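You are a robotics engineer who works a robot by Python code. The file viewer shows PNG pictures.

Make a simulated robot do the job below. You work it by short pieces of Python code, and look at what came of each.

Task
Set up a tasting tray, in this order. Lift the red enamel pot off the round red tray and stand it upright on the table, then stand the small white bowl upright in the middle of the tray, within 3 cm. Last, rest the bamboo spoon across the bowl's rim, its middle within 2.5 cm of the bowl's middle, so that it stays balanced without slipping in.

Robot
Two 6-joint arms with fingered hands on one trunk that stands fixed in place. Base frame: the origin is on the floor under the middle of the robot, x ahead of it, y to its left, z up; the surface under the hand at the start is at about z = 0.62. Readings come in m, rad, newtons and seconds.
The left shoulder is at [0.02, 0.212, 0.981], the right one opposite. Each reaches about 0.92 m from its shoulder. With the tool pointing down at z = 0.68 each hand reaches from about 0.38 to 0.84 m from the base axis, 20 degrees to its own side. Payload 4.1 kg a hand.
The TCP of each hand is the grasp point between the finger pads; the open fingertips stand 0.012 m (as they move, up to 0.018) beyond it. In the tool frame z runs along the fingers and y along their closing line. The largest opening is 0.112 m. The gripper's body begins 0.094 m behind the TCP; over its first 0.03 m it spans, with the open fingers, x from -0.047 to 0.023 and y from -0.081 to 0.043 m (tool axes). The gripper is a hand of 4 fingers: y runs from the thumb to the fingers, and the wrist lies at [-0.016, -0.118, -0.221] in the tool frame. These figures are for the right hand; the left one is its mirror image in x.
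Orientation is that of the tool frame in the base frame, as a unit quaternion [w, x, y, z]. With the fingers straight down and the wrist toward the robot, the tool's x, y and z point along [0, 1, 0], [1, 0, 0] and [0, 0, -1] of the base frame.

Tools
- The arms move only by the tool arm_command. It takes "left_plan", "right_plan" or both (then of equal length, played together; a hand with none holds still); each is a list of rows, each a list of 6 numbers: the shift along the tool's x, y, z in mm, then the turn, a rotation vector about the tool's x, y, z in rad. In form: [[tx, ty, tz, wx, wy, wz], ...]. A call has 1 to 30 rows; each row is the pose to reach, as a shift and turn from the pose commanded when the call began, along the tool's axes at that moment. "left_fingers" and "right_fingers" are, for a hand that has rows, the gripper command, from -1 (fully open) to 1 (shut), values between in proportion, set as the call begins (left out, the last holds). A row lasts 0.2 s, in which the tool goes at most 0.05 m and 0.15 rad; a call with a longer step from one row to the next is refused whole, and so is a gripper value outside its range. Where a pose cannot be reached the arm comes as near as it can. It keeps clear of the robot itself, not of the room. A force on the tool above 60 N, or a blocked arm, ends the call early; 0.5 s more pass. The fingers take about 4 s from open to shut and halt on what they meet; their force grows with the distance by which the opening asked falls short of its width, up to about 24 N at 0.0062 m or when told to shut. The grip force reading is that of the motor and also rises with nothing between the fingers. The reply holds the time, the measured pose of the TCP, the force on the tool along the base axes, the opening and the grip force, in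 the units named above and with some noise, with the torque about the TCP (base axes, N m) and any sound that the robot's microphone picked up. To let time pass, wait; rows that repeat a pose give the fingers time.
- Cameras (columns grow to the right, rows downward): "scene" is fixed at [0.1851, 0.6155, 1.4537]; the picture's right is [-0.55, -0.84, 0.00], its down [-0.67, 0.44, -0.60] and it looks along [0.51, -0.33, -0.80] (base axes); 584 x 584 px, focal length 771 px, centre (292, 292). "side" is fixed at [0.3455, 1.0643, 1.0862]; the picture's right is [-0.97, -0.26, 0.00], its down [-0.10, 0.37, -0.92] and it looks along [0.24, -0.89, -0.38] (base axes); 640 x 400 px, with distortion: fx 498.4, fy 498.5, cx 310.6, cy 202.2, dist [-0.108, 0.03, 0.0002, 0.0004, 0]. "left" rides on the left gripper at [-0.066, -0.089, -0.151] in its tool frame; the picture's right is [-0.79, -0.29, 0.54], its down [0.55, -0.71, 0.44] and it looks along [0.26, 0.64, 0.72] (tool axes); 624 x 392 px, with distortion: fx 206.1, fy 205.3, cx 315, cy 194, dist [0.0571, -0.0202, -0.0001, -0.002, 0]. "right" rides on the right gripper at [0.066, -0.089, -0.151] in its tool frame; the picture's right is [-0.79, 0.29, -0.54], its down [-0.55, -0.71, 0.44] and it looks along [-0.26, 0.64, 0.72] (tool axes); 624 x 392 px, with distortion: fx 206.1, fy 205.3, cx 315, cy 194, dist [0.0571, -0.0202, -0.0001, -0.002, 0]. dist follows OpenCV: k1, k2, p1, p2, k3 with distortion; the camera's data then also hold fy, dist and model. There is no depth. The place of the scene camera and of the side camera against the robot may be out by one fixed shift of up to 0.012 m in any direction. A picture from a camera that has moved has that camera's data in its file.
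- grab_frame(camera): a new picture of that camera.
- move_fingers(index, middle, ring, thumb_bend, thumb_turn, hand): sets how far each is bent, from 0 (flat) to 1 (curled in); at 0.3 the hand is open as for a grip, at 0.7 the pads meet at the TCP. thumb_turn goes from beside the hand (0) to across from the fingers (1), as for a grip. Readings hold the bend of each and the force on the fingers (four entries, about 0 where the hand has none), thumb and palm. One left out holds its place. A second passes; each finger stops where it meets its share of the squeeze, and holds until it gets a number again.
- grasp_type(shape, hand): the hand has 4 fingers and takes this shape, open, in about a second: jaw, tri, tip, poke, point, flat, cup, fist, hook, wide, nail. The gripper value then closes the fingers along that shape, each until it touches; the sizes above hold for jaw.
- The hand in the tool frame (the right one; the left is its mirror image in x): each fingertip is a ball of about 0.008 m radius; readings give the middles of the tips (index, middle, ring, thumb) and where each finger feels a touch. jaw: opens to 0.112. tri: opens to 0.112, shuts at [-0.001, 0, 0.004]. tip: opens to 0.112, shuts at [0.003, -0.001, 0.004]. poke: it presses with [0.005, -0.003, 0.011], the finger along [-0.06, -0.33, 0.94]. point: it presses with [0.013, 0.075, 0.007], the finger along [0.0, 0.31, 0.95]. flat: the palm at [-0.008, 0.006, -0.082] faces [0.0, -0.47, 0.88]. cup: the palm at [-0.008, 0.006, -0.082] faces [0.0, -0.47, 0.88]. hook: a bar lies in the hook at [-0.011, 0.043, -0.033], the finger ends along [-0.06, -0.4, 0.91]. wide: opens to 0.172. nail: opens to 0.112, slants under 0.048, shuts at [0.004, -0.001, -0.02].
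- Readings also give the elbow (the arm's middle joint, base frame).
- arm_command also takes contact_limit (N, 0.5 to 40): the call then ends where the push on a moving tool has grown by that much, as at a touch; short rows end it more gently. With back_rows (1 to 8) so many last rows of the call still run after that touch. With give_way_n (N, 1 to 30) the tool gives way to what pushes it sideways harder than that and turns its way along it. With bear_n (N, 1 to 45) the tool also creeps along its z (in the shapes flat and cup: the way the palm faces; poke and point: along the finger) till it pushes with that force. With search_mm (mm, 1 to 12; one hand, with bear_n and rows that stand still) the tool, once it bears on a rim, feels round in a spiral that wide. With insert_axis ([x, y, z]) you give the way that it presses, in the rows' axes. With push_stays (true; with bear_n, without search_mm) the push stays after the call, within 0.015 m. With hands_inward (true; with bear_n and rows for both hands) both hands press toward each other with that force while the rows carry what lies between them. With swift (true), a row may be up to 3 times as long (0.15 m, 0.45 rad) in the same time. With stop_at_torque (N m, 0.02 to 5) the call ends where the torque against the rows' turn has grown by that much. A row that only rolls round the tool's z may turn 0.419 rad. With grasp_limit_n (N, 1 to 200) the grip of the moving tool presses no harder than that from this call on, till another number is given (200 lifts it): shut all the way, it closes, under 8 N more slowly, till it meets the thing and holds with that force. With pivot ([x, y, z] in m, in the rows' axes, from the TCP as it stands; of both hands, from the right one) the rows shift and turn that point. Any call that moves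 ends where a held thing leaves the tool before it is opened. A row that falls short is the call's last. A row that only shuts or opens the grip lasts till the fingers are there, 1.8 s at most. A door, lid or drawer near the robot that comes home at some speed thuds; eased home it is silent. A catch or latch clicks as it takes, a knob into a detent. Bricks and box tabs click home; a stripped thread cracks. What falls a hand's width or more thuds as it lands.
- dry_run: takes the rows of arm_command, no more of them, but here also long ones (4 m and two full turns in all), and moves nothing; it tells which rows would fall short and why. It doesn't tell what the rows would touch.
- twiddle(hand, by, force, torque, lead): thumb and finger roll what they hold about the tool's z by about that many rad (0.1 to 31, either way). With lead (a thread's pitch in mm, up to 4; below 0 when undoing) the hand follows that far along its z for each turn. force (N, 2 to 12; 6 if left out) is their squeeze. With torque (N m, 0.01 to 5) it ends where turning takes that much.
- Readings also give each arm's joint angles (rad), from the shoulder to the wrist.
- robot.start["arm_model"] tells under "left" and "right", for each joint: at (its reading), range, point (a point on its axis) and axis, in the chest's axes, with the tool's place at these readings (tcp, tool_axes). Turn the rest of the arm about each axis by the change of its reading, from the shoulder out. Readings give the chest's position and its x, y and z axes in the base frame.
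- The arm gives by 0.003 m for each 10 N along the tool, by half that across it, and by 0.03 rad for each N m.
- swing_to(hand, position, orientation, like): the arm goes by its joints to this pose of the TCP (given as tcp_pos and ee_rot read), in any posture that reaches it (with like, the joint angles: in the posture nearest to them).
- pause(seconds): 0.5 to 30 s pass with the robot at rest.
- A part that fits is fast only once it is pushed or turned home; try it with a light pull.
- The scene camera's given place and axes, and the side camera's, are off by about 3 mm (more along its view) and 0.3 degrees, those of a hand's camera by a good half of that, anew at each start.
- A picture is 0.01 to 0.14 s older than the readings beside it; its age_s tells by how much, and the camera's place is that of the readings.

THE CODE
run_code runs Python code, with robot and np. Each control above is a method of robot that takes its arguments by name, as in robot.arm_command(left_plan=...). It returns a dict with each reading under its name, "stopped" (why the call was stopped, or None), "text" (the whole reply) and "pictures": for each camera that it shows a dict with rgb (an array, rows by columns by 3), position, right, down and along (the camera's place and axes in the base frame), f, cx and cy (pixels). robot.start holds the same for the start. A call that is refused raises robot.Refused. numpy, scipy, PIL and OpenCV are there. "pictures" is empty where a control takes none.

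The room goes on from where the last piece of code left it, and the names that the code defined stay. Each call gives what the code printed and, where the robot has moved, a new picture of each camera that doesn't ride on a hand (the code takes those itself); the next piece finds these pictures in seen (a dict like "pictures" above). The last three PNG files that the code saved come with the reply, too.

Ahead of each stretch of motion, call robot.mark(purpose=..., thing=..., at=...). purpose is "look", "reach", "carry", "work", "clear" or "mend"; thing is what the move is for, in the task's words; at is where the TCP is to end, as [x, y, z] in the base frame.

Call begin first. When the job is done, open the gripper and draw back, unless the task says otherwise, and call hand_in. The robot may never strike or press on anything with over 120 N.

Request:
begin()

```text
The code runs in /workdir/runs/start0.
clock: 0.0
left_tcp_pos: [0.2776, 0.4392, 0.8738]
left_ee_rot: [0.0, 0.456, 0.89, 0.0]
left_contact_force: [0.2, 0.1, -0.5]
left_moment: [-0.01, -0.01, 0.0]
left_grip_width: 0.1114
left_finger_force: 0.0
left_shape: jaw
left_bend: [0.3, 0.3, 0.3, 0.3, 0.97]
left_finger forces: [0.0, 0.0, 0.0, 0.0, 0.1, 0.1]
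left_fingertips: [[-0.0122, 0.0631, 0.0043], [0.0112, 0.0644, 0.0042], [0.0339, 0.0633, -0.0001], [-0.0001, -0.0637, 0.0017]]
left_joint angles: [0.628, -0.086, 0.0, 2.391, 1.403, -0.204, -1.6]
left_elbow: [0.0231, 0.3432, 1.3302]
right_tcp_pos: [0.4952, 0.1433, 0.864]
right_ee_rot: [-0.001, 0.457, 0.89, 0.0]
right_contact_force: [0.8, -0.4, 0.2]
right_moment: [0.04, 0.0, -0.03]
right_grip_width: 0.1116
right_finger_force: 0.1
right_shape: jaw
right_bend: [0.3, 0.3, 0.3, 0.3, 0.97]
right_finger forces: [0.1, 0.1, 0.1, 0.0, 0.0, 0.0]
right_fingertips: [[0.0115, 0.063, 0.0039], [-0.0111, 0.0638, 0.0036], [-0.0337, 0.0636, 0.0], [-0.0004, -0.0636, 0.0022]]
right_joint angles: [-0.599, 0.808, 0.0, 1.957, -1.923, 0.248, 1.763]
right_elbow: [0.2628, -0.1352, 1.2542]
chest position: [0.0001, -0.0008, 0.9811]
chest axes: [[1.0, 0.0, 0.0], [0.0, 1.0, 0.0], [0.0, 0.0, 1.0]]
at 0 s; pictures: scene, side
```

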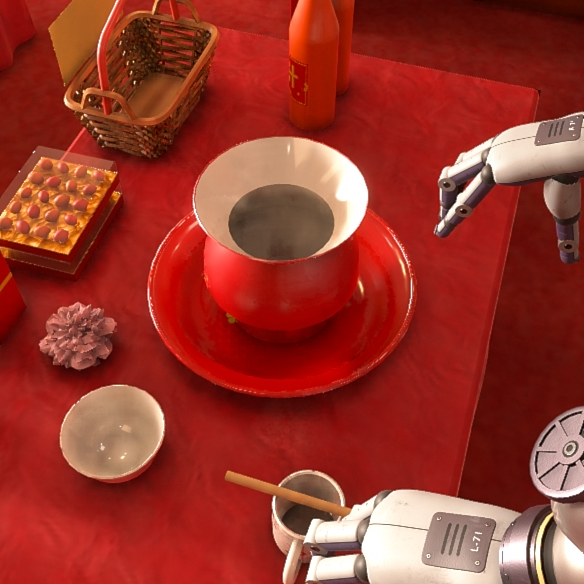

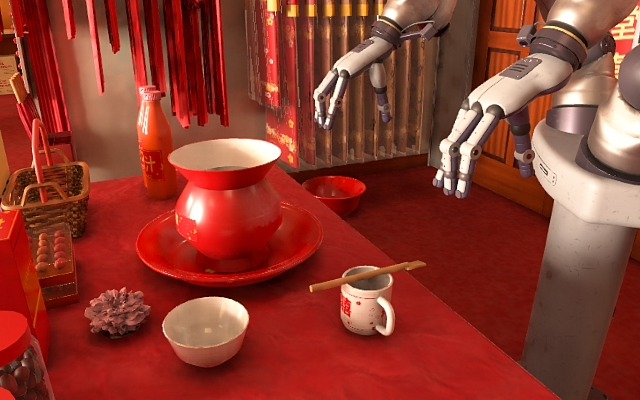

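```python
import numpy as np, cv2, json
from PIL import Image
S=robot.start
print({k:v for k,v in S.items() if k not in('pictures','text')})
P0=S['pictures']
for k,p in P0.items():
    print(k,{a:b for a,b in p.items() if a!='rgb'},p['rgb'].shape)
def save(rgb,name,s=2,box=None):
    im=Image.fromarray(np.asarray(rgb).astype(np.uint8))
    if box: im=im.crop(box)
    im=im.resize((int(im.width*s),int(im.height*s)),Image.LANCZOS); im.save(name)
save(P0['scene']['rgb'],'scene0.png',2)
save(P0['side']['rgb'],'side0.png',2)
r=robot.grab_frame(camera='left'); print(r['text']); L0=r['pictures']['left']
r=robot.grab_frame(camera='right'); R0=r['pictures']['right']
print({a:b for a,b in L0.items() if a!='rgb'})
save(np.vstack([L0['rgb'],R0['rgb']]),'hands0.png',2)
```

```text
{'stopped': None, 'clock': 0.0, 'left_tcp_pos': [0.2776, 0.4392, 0.8738], 'left_ee_rot': [0.0, 0.456, 0.89, 0.0], 'left_contact_force': [0.2, 0.1, -0.5], 'left_moment': [-0.01, -0.01, 0.0], 'left_grip_width': 0.1114, 'left_finger_force': 0.0, 'left_shape': 'jaw', 'left_bend': [0.3, 0.3, 0.3, 0.3, 0.97], 'left_finger forces': [0.0, 0.0, 0.0, 0.0, 0.1, 0.1], 'left_fingertips': [[-0.0122, 0.0631, 0.0043], [0.0112, 0.0644, 0.0042], [0.0339, 0.0633, -0.0001], [-0.0001, -0.0637, 0.0017]], 'left_joint angles': [0.628, -0.086, 0.0, 2.391, 1.403, -0.204, -1.6], 'left_elbow': [0.0231, 0.3432, 1.3302], 'right_tcp_pos': [0.4952, 0.1433, 0.864], 'right_ee_rot': [-0.001, 0.457, 0.89, 0.0], 'right_contact_force': [0.8, -0.4, 0.2], 'right_moment': [0.04, 0.0, -0.03], 'right_grip_width': 0.1116, 'right_finger_force': 0.1, 'right_shape': 'jaw', 'right_bend': [0.3, 0.3, 0.3, 0.3, 0.97], 'right_finger forces': [0.1, 0.1, 0.1, 0.0, 0.0, 0.0], 'right_fingertips': [[0.0115, 0.063, 0.0039], [-0.0111, 0.0638, 0.0036], [-0.0337, 0.0636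, 0.0], [-0.0004, -0.0636, 0.0022]], 'right_joint angles': [-0.599, 0.808, 0.0, 1.957, -1.923, 0.248, 1.763], 'right_elbow': [0.2628, -0.1352, 1.2542], 'chest position': [0.0001, -0.0008, 0.9811], 'chest axes': [[1.0, 0.0, 0.0], [0.0, 1.0, 0.0], [0.0, 0.0, 1.0]], 'arm_model': {'left': {'at': [0.62762, -0.08587, 0.0, 2.39058, 1.40394, -0.20403, -1.60047], 'range': [[-2.25147, 2.25147], [-1.46608, 2.05949], [0.0, 0.0], [0.03491, 2.56563], [-2.86234, 2.86234], [-2.00713, 2.00713], [-3.00197, 3.00197]], 'point': [[0.02, 0.1566, -0.1514], [0.02, 0.2119, 0.0], [0.0122, 0.2448, 0.1064], [0.0234, 0.3425, 0.3504], [0.0971, 0.3813, 0.3009], [0.1724, 0.3851, 0.1146], [0.2066, 0.4096, 0.0587]], 'axis': [[0.0, 0.3429, 0.9394], [-0.5873, 0.7603, -0.2775], [0.0, 0.0, 0.0], [-0.5873, 0.7603, -0.2775], [-0.6011, -0.18, 0.7787], [-0.6321, -0.4891, -0.601], [-0.4895, -0.3492, 0.799]], 'slides': [False, False, False, False, False, False, False], 'tcp': [0.2781, 0.4402, -0.1068], 'tool_axes': [[-0.5816, 0.8135, -0.0008], [0.8135, 0.5816, -0.0007], [-0.0001, -0.0011, -1.0]]}, 'right': {'at': [-0.599, 0.80791, 0.0, 1.95721, -1.92248, 0.24801, 1.76261], 'range': [[-2.25147, 2.25147], [-1.46608, 2.05949], [0.0, 0.0], [0.03491, 2.56563], [-2.86234, 2.86234], [-2.00713, 2.00713], [-3.00197, 3.00197]], 'point': [[0.02, -0.1566, -0.1514], [0.02, -0.2119, 0.0], [0.0867, -0.1956, 0.0881], [0.2629, -0.1353, 0.2738], [0.3181, -0.0759, 0.2208], [0.4091, 0.0605, 0.1045], [0.4433, 0.085, 0.0486]], 'axis': [[0.0, 0.3429, -0.9394], [-0.5638, 0.7758, 0.2832], [0.0, 0.0, 0.0], [-0.5638, 0.7758, 0.2832], [0.3037, 0.5136, -0.8025], [-0.5268, -0.6113, -0.5906], [0.4892, 0.3502, -0.7988]], 'slides': [False, False, False, False, False, False, False], 'tcp': [0.4955, 0.1426, -0.1169], 'tool_axes': [[-0.582, 0.8132,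 0.0], [0.8132, 0.582, -0.0002], [-0.0002, -0.0001, -1.0]]}}}
scene {'position': array([0.1851, 0.6155, 1.4537]), 'right': array([-0.5464, -0.8375,  0.    ]), 'down': array([-0.6674,  0.4354, -0.6042]), 'along': array([ 0.506 , -0.3301, -0.7968]), 'f': 771.4, 'cx': 292.0, 'cy': 292.0, 'age_s': 0.021} (584, 584, 3)
right {'position': array([0.3843, 0.1433, 1.0147]), 'right': array([ 0.6957, -0.4764,  0.5377]), 'down': array([-0.2555, -0.8636, -0.4346]), 'along': array([ 0.6714,  0.165 , -0.7224]), 'f': 206.1, 'cx': 315.0, 'cy': 194.0, 'fy': 205.3, 'dist': array([ 0.0571, -0.0202, -0.0001, -0.002 ,  0.    ]), 'model': 'radial', 'age_s': 0.02} (392, 624, 3)
left {'position': array([0.2432, 0.3344, 1.0255]), 'right': array([ 0.2265, -0.8111, -0.5393]), 'down': array([-0.8996,  0.0381, -0.435 ]), 'along': array([ 0.3734,  0.5836, -0.7211]), 'f': 206.1, 'cx': 315.0, 'cy': 194.0, 'fy': 205.3, 'dist': array([ 0.0571, -0.0202, -0.0001, -0.002 ,  0.    ]), 'model': 'radial', 'age_s': 0.039} (392, 624, 3)
side {'position': array([0.3455, 1.0643, 1.0862]), 'right': array([-0.9667, -0.2557,  0.    ]), 'down': array([-0.0979,  0.37  , -0.9239]), 'along': array([ 0.2363, -0.8932, -0.3827]), 'f': 498.4, 'cx': 310.6, 'cy': 202.2, 'fy': 498.5, 'dist': array([-0.108 ,  0.03  ,  0.0002,  0.0004,  0.    ]), 'model': 'radial', 'age_s': 0.028} (400, 640, 3)
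taken
{'position': array([0.2432, 0.3344, 1.0255]), 'right': array([ 0.2265, -0.8111, -0.5393]), 'down': array([-0.8996,  0.0381, -0.435 ]), 'along': array([ 0.3734,  0.5836, -0.7211]), 'f': 206.1, 'cx': 315.0, 'cy': 194.0, 'fy': 205.3, 'dist': array([ 0.0571, -0.0202, -0.0001, -0.002 ,  0.    ]), 'model': 'radial', 'age_s': 0.039}
at 0 s; pictures: scene0.png, side0.png, hands0.png
```

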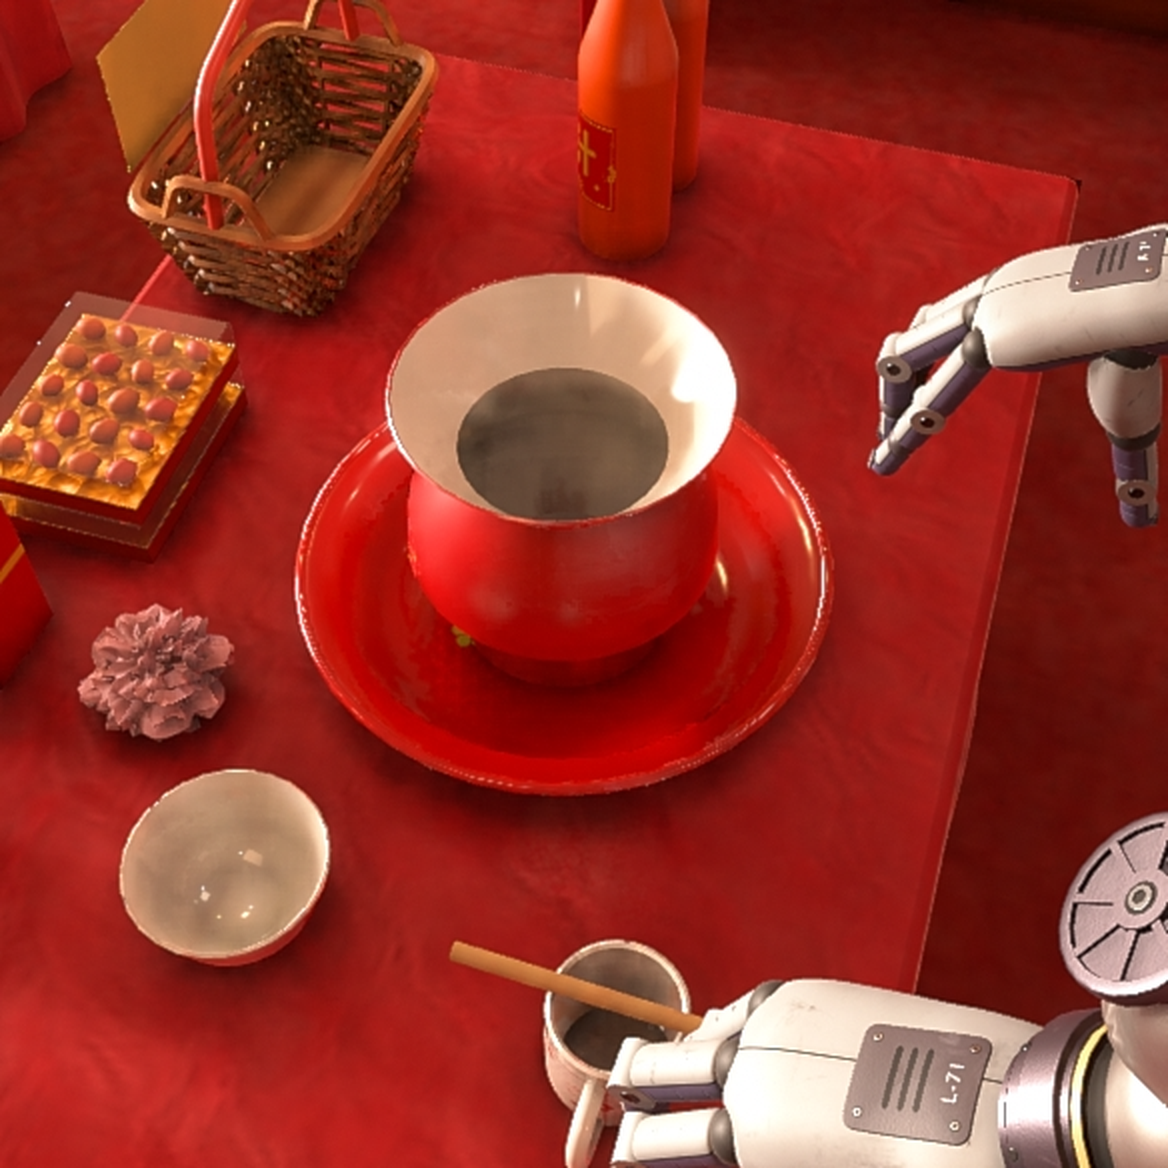

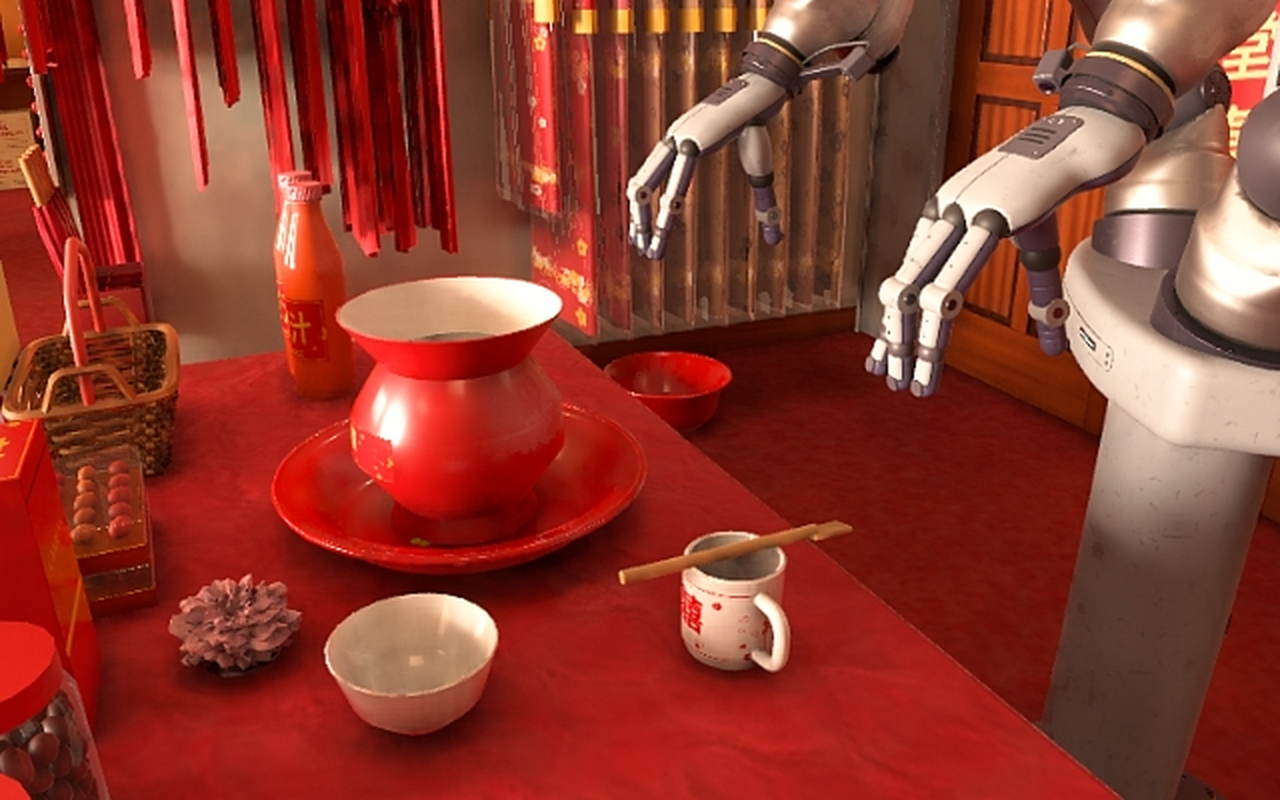

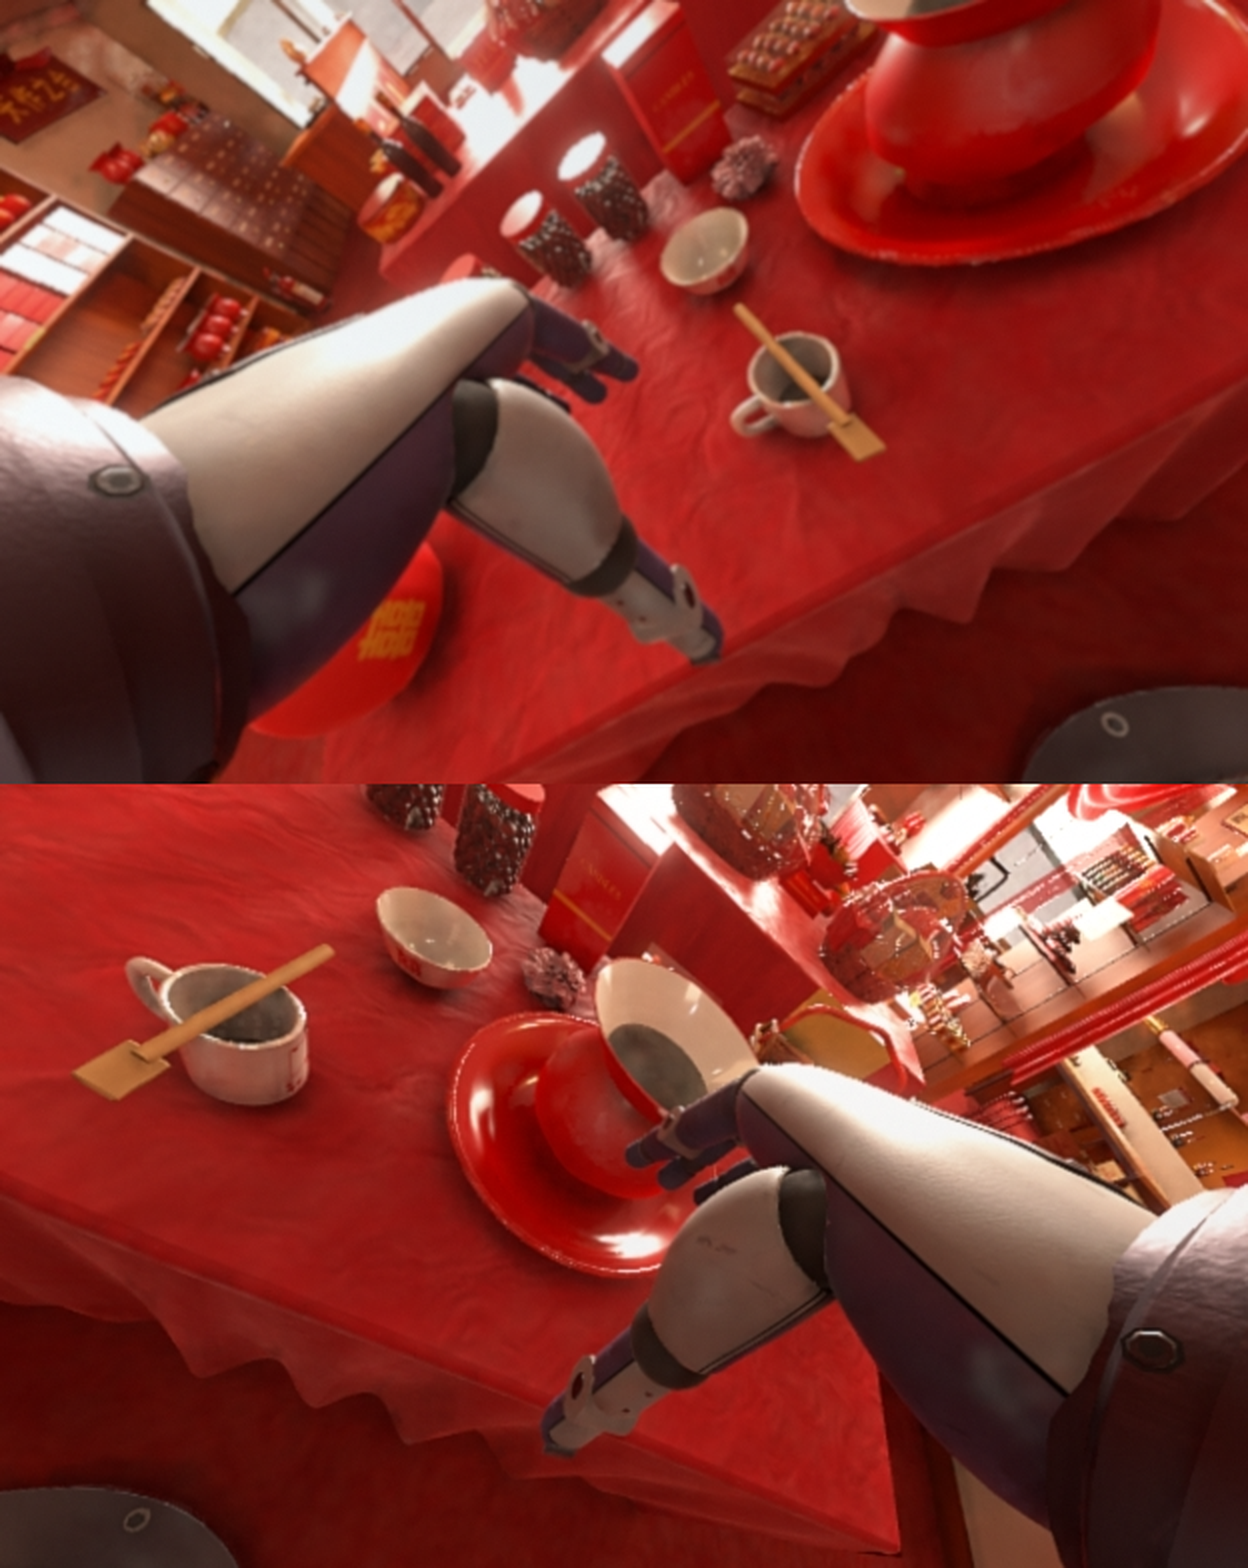

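```python
from scipy.spatial.transform import Rotation as Rot
from scipy.optimize import least_squares
def camK(c):
    return np.array([[c['f'],0,c['cx']],[0,c.get('fy',c['f']),c['cy']],[0,0,1.]]), np.array(c.get('dist',np.zeros(5)),float)
def camR(c):
    R=np.array([c['right'],c['down'],c['along']],float)
    u,s,vt=np.linalg.svd(R); return u@vt
def proj(c,X):
    X=np.atleast_2d(np.array(X,float)); K,d=camK(c)
    Xc=(X-c['position'])@camR(c).T
    p,_=cv2.projectPoints(Xc,np.zeros(3),np.zeros(3),K,d); return p[:,0,:]
def ray(c,uv):
    uv=np.atleast_2d(np.array(uv,float)); K,d=camK(c)
    n=cv2.undistortPointsIter(uv[:,None,:],K,d,None,None,(cv2.TERM_CRITERIA_COUNT|cv2.TERM_CRITERIA_EPS,100,1e-9))[:,0,:]
    v=np.c_[n,np.ones(len(n))]@camR(c); return v/np.linalg.norm(v,axis=1,keepdims=True)
def onz(c,uv,z):
    v=ray(c,uv); t=(z-c['position'][2])/v[:,2]; return c['position']+v*t[:,None]
def tri(obs):
    A=np.zeros((3,3));b=np.zeros(3)
    for c,uv in obs:
        v=ray(c,uv)[0];M=np.eye(3)-np.outer(v,v);A+=M;b+=M@c['position']
    X=np.linalg.solve(A,b)
    return X,[np.round(proj(c,X)[0]-uv,1) for c,uv in obs]
from PIL import ImageDraw
def zoom(c,box,s,name=None,curves=[],pts=[],grid=10):
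    im=Image.fromarray(np.asarray(c['rgb']).astype(np.uint8)).crop(box)
    im=im.resize((int(im.width*s),int(im.height*s)),Image.BICUBIC); d=ImageDraw.Draw(im)
    f=lambda p:((p[0]+.5-box[0])*s,(p[1]+.5-box[1])*s)
    if grid:
        for u in range((box[0]//grid+1)*grid,box[2],grid):
            x=f((u,0))[0]; d.line([(x,0),(x,8)],fill=(0,255,255)); 
            if u%(2*grid)==0:d.text((x-8,10),str(u),fill=(0,255,255))
        for v in range((box[1]//grid+1)*grid,box[3],grid):
            y=f((0,v))[1]; d.line([(0,y),(8,y)],fill=(0,255,255)); 
            if v%(2*grid)==0:d.text((10,y-5),str(v),fill=(0,255,255))
    for X in curves:
        for p in proj(c,X):
            x,y=f(p); d.ellipse([x-1,y-1,x+1,y+1],fill=(0,255,0))
    for X in pts:
        x,y=f(proj(c,X)[0]); d.ellipse([x-3,y-3,x+3,y+3],outline=(0,255,255))
    if name: im.save(name)
    return im
def circ(x,y,z,r,n=72):
    a=np.linspace(0,2*np.pi,n,endpoint=False); return np.c_[x+r*np.cos(a),y+r*np.sin(a),np.full(n,z)]
SC,SD=P0['scene'],P0['side']
def fitcirc(obs,x0):
    def res(p):
        out=[]
        for c,uv in obs:
            C=proj(c,circ(*p,n=1440))
            for q in uv:
                dd=np.linalg.norm(C-q,axis=1);i=dd.argmin();t=C[(i+1)%1440]-C[i-1];t/=np.linalg.norm(t)
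                e=np.array(q)-C[i]; out.append(t[0]*e[1]-t[1]*e[0])
        return np.array(out)
    s=least_squares(res,x0,diff_step=1e-4); return s.x,np.round(s.fun,1)
h=lambda L:(np.array(L,float)/2-.5)
pot=fitcirc([(SC,h([(387,392),(565,273),(737,390),(563,526),(440,310),(690,310),(430,480),(690,484)])),(SD,h([(335,318),(563,303),(450,277),(450,344)]))],[.6,.3,.8,.09]);print('pot',pot)
tray=fitcirc([(SC,h([(295,590),(833,570),(565,796),(386,421),(736,416),(400,751),(740,741)])),(SD,h([(272,490),(647,463),(450,567)]))],[.6,.3,.65,.16]);print('tray',tray)
bowl=fitcirc([(SC,h([(120,880),(330,850),(240,769),(215,959)])),(SD,h([(325,655),(498,633),(420,593),(400,697)]))],[.6,.6,.68,.05]);print('bowl',bowl)
mug=fitcirc([(SC,h([(544,1010),(690,1005),(615,939)])),(SD,h([(683,555),(786,560),(730,531),(735,586)]))],[.4,.5,.7,.04]);print('mug',mug)
cv=[circ(*o[0]) for o in(pot,tray,bowl,mug)]
zoom(SC,(0,0,584,584),2,'a.png',cv,grid=20);zoom(SD,(0,0,640,400),2,'b.png',cv,grid=20)
a=zoom(L0,(0,0,624,392),2,None,cv,grid=20);b=zoom(R0,(0,0,624,392),2,None,cv,grid=20)
Image.fromarray(np.vstack([a,b])).save('c.png')
```

```text
pot (array([0.70290908, 0.29300961, 0.83095759, 0.09806866]), array([-0.1, -0.9, -0.1,  0.8, -0.9,  0.2, -0.8,  0.2,  2.1, -0.5,  1.5,
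       -0.6]))
tray (array([0.70513082, 0.2922205 , 0.67412547, 0.1724894 ]), array([-0.5, -0.3,  0.6,  0.3, -0.2, -0.5, -0.4,  0.4,  0.9,  0.4]))
bowl (array([0.62236716, 0.56683494, 0.68565756, 0.05760749]), array([-0.6, -0.1, -0.3,  0.6,  0.5, -0.5,  0.8,  0. ]))
mug (array([ 0.42665738,  0.43862789,  0.70737801, -0.03709422]), array([-0.3, -0.4,  0.1,  0.1,  0.3,  0.5,  0.5]))
at 0 s; pictures: a.png, b.png, c.png
```

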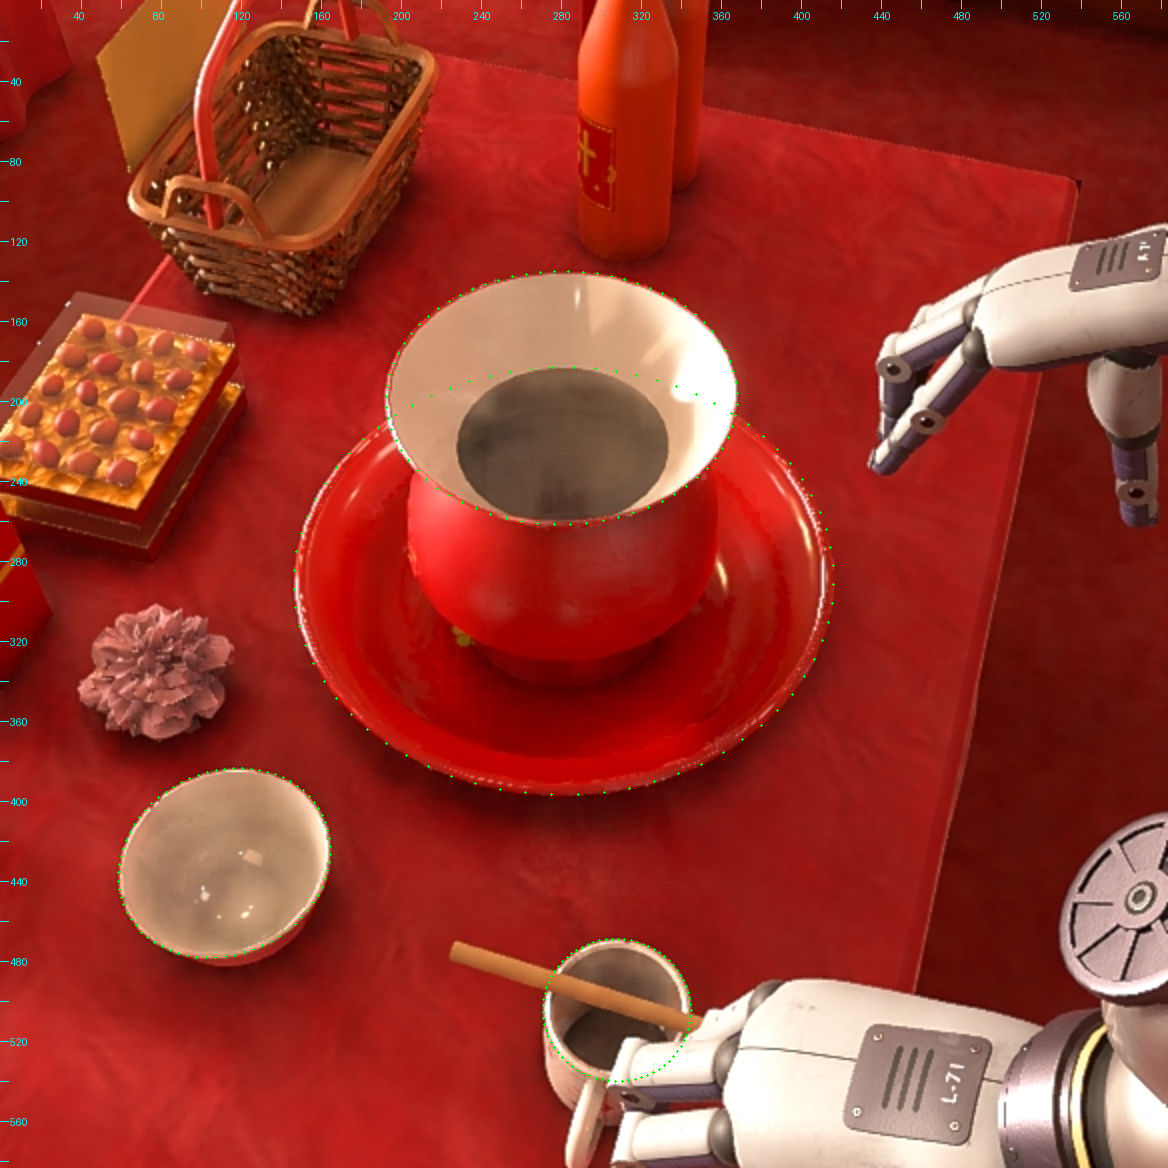

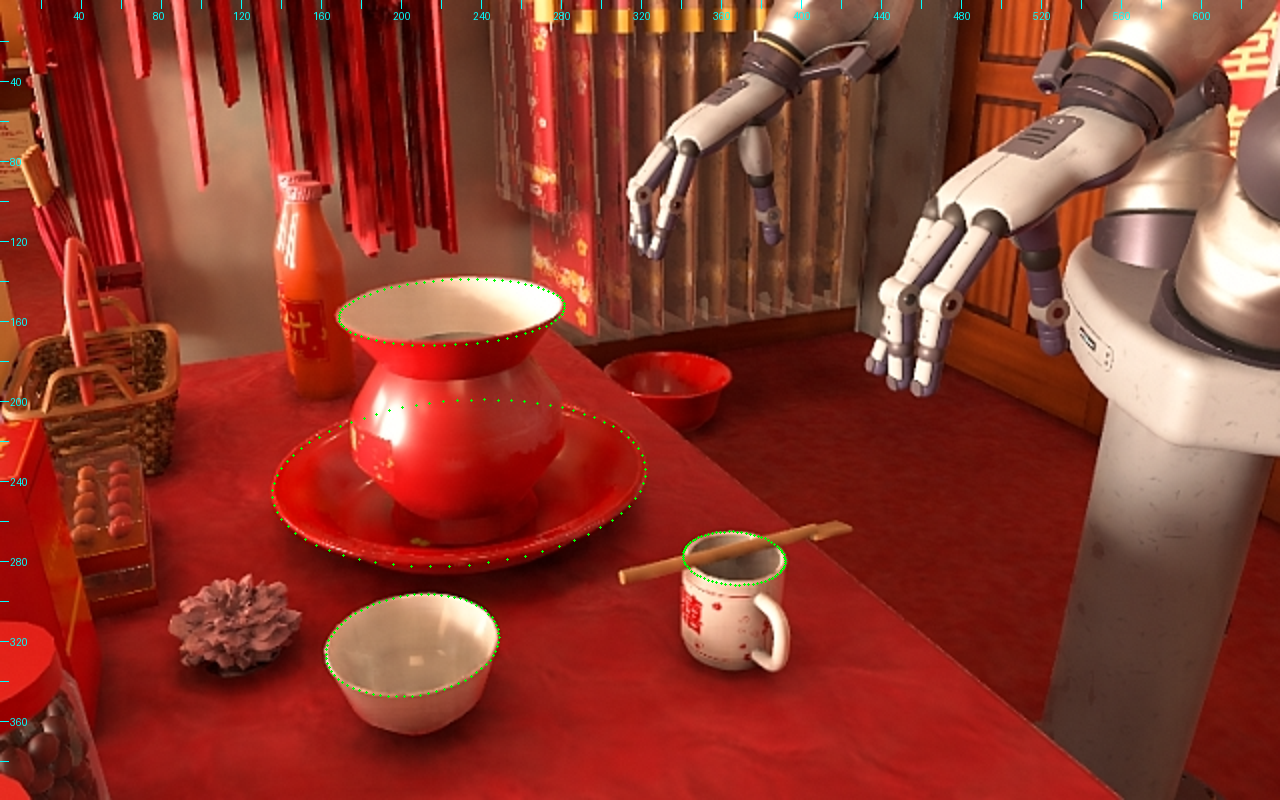

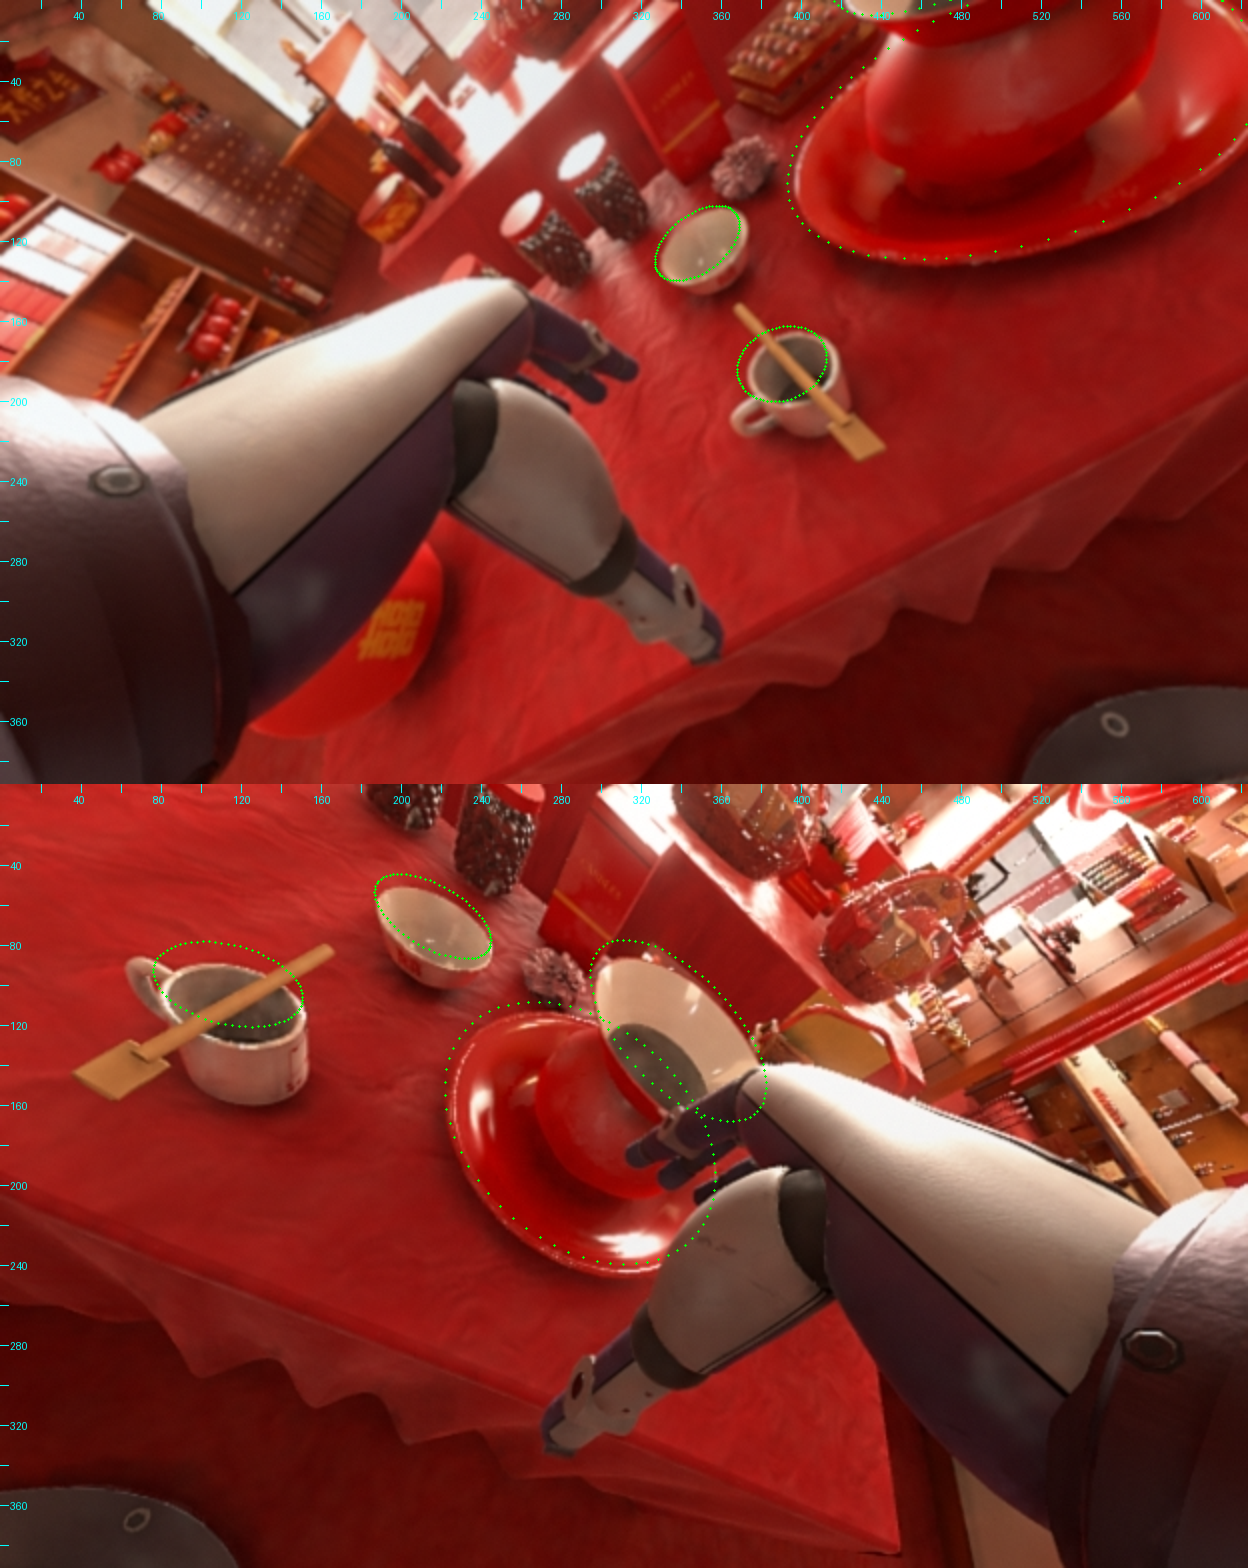

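```python
def RofQ(q): return Rot.from_quat([q[1],q[2],q[3],q[0]]).as_matrix()
def tips(r,hd):
    return np.array(r[hd+'_tcp_pos'])+np.array(r[hd+'_fingertips'])@RofQ(r[hd+'_ee_rot']).T
TL,TR=tips(S,'left'),tips(S,'right')
def mont(ims,name,cols=2):
    w=max(i.width for i in ims);hh=max(i.height for i in ims);rows=(len(ims)+cols-1)//cols
    M=Image.new('RGB',(w*cols,hh*rows))
    for k,i in enumerate(ims):M.paste(i,((k%cols)*w,(k//cols)*hh))
    M.save(name)
mont([zoom(SC,(420,160,584,280),6,None,pts=TR),zoom(SD,(300,60,410,140),9,None,pts=TR)],'a.png',1)
zoom(SD,(420,120,550,210),9,'b.png',pts=TL)
mont([zoom(L0,(310,90,450,240),6,None),zoom(R0,(25,40,255,170),5,None)],'c.png',1)
print(proj(SC,TR),proj(SD,TR),proj(SD,TL),proj(L0,TL),proj(R0,TR))
```

```text
[[450.68230224 230.22261705]
 [455.30557802 214.75655173]
 [461.25149699 197.83054128]
 [577.72247697 255.06765665]] [[330.19963454 129.405917  ]
 [325.1163406  126.53153232]
 [320.73270981 122.04327061]
 [387.7250357  121.57654798]] [[441.13007617 185.98490302]
 [451.45957426 192.46971433]
 [464.22034911 195.56831336]
 [526.35542277 175.29264006]] [[313.39446446 184.32865967]
 [296.51585826 195.33981181]
 [278.92294473 205.53392457]
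 [350.00150681 317.43946884]] [[317.77155299 182.73964084]
 [334.09318238 193.59866309]
 [351.36506634 203.39305198]
 [281.32927121 315.1418233 ]]
at 0 s; pictures: a.png, b.png, c.png
```

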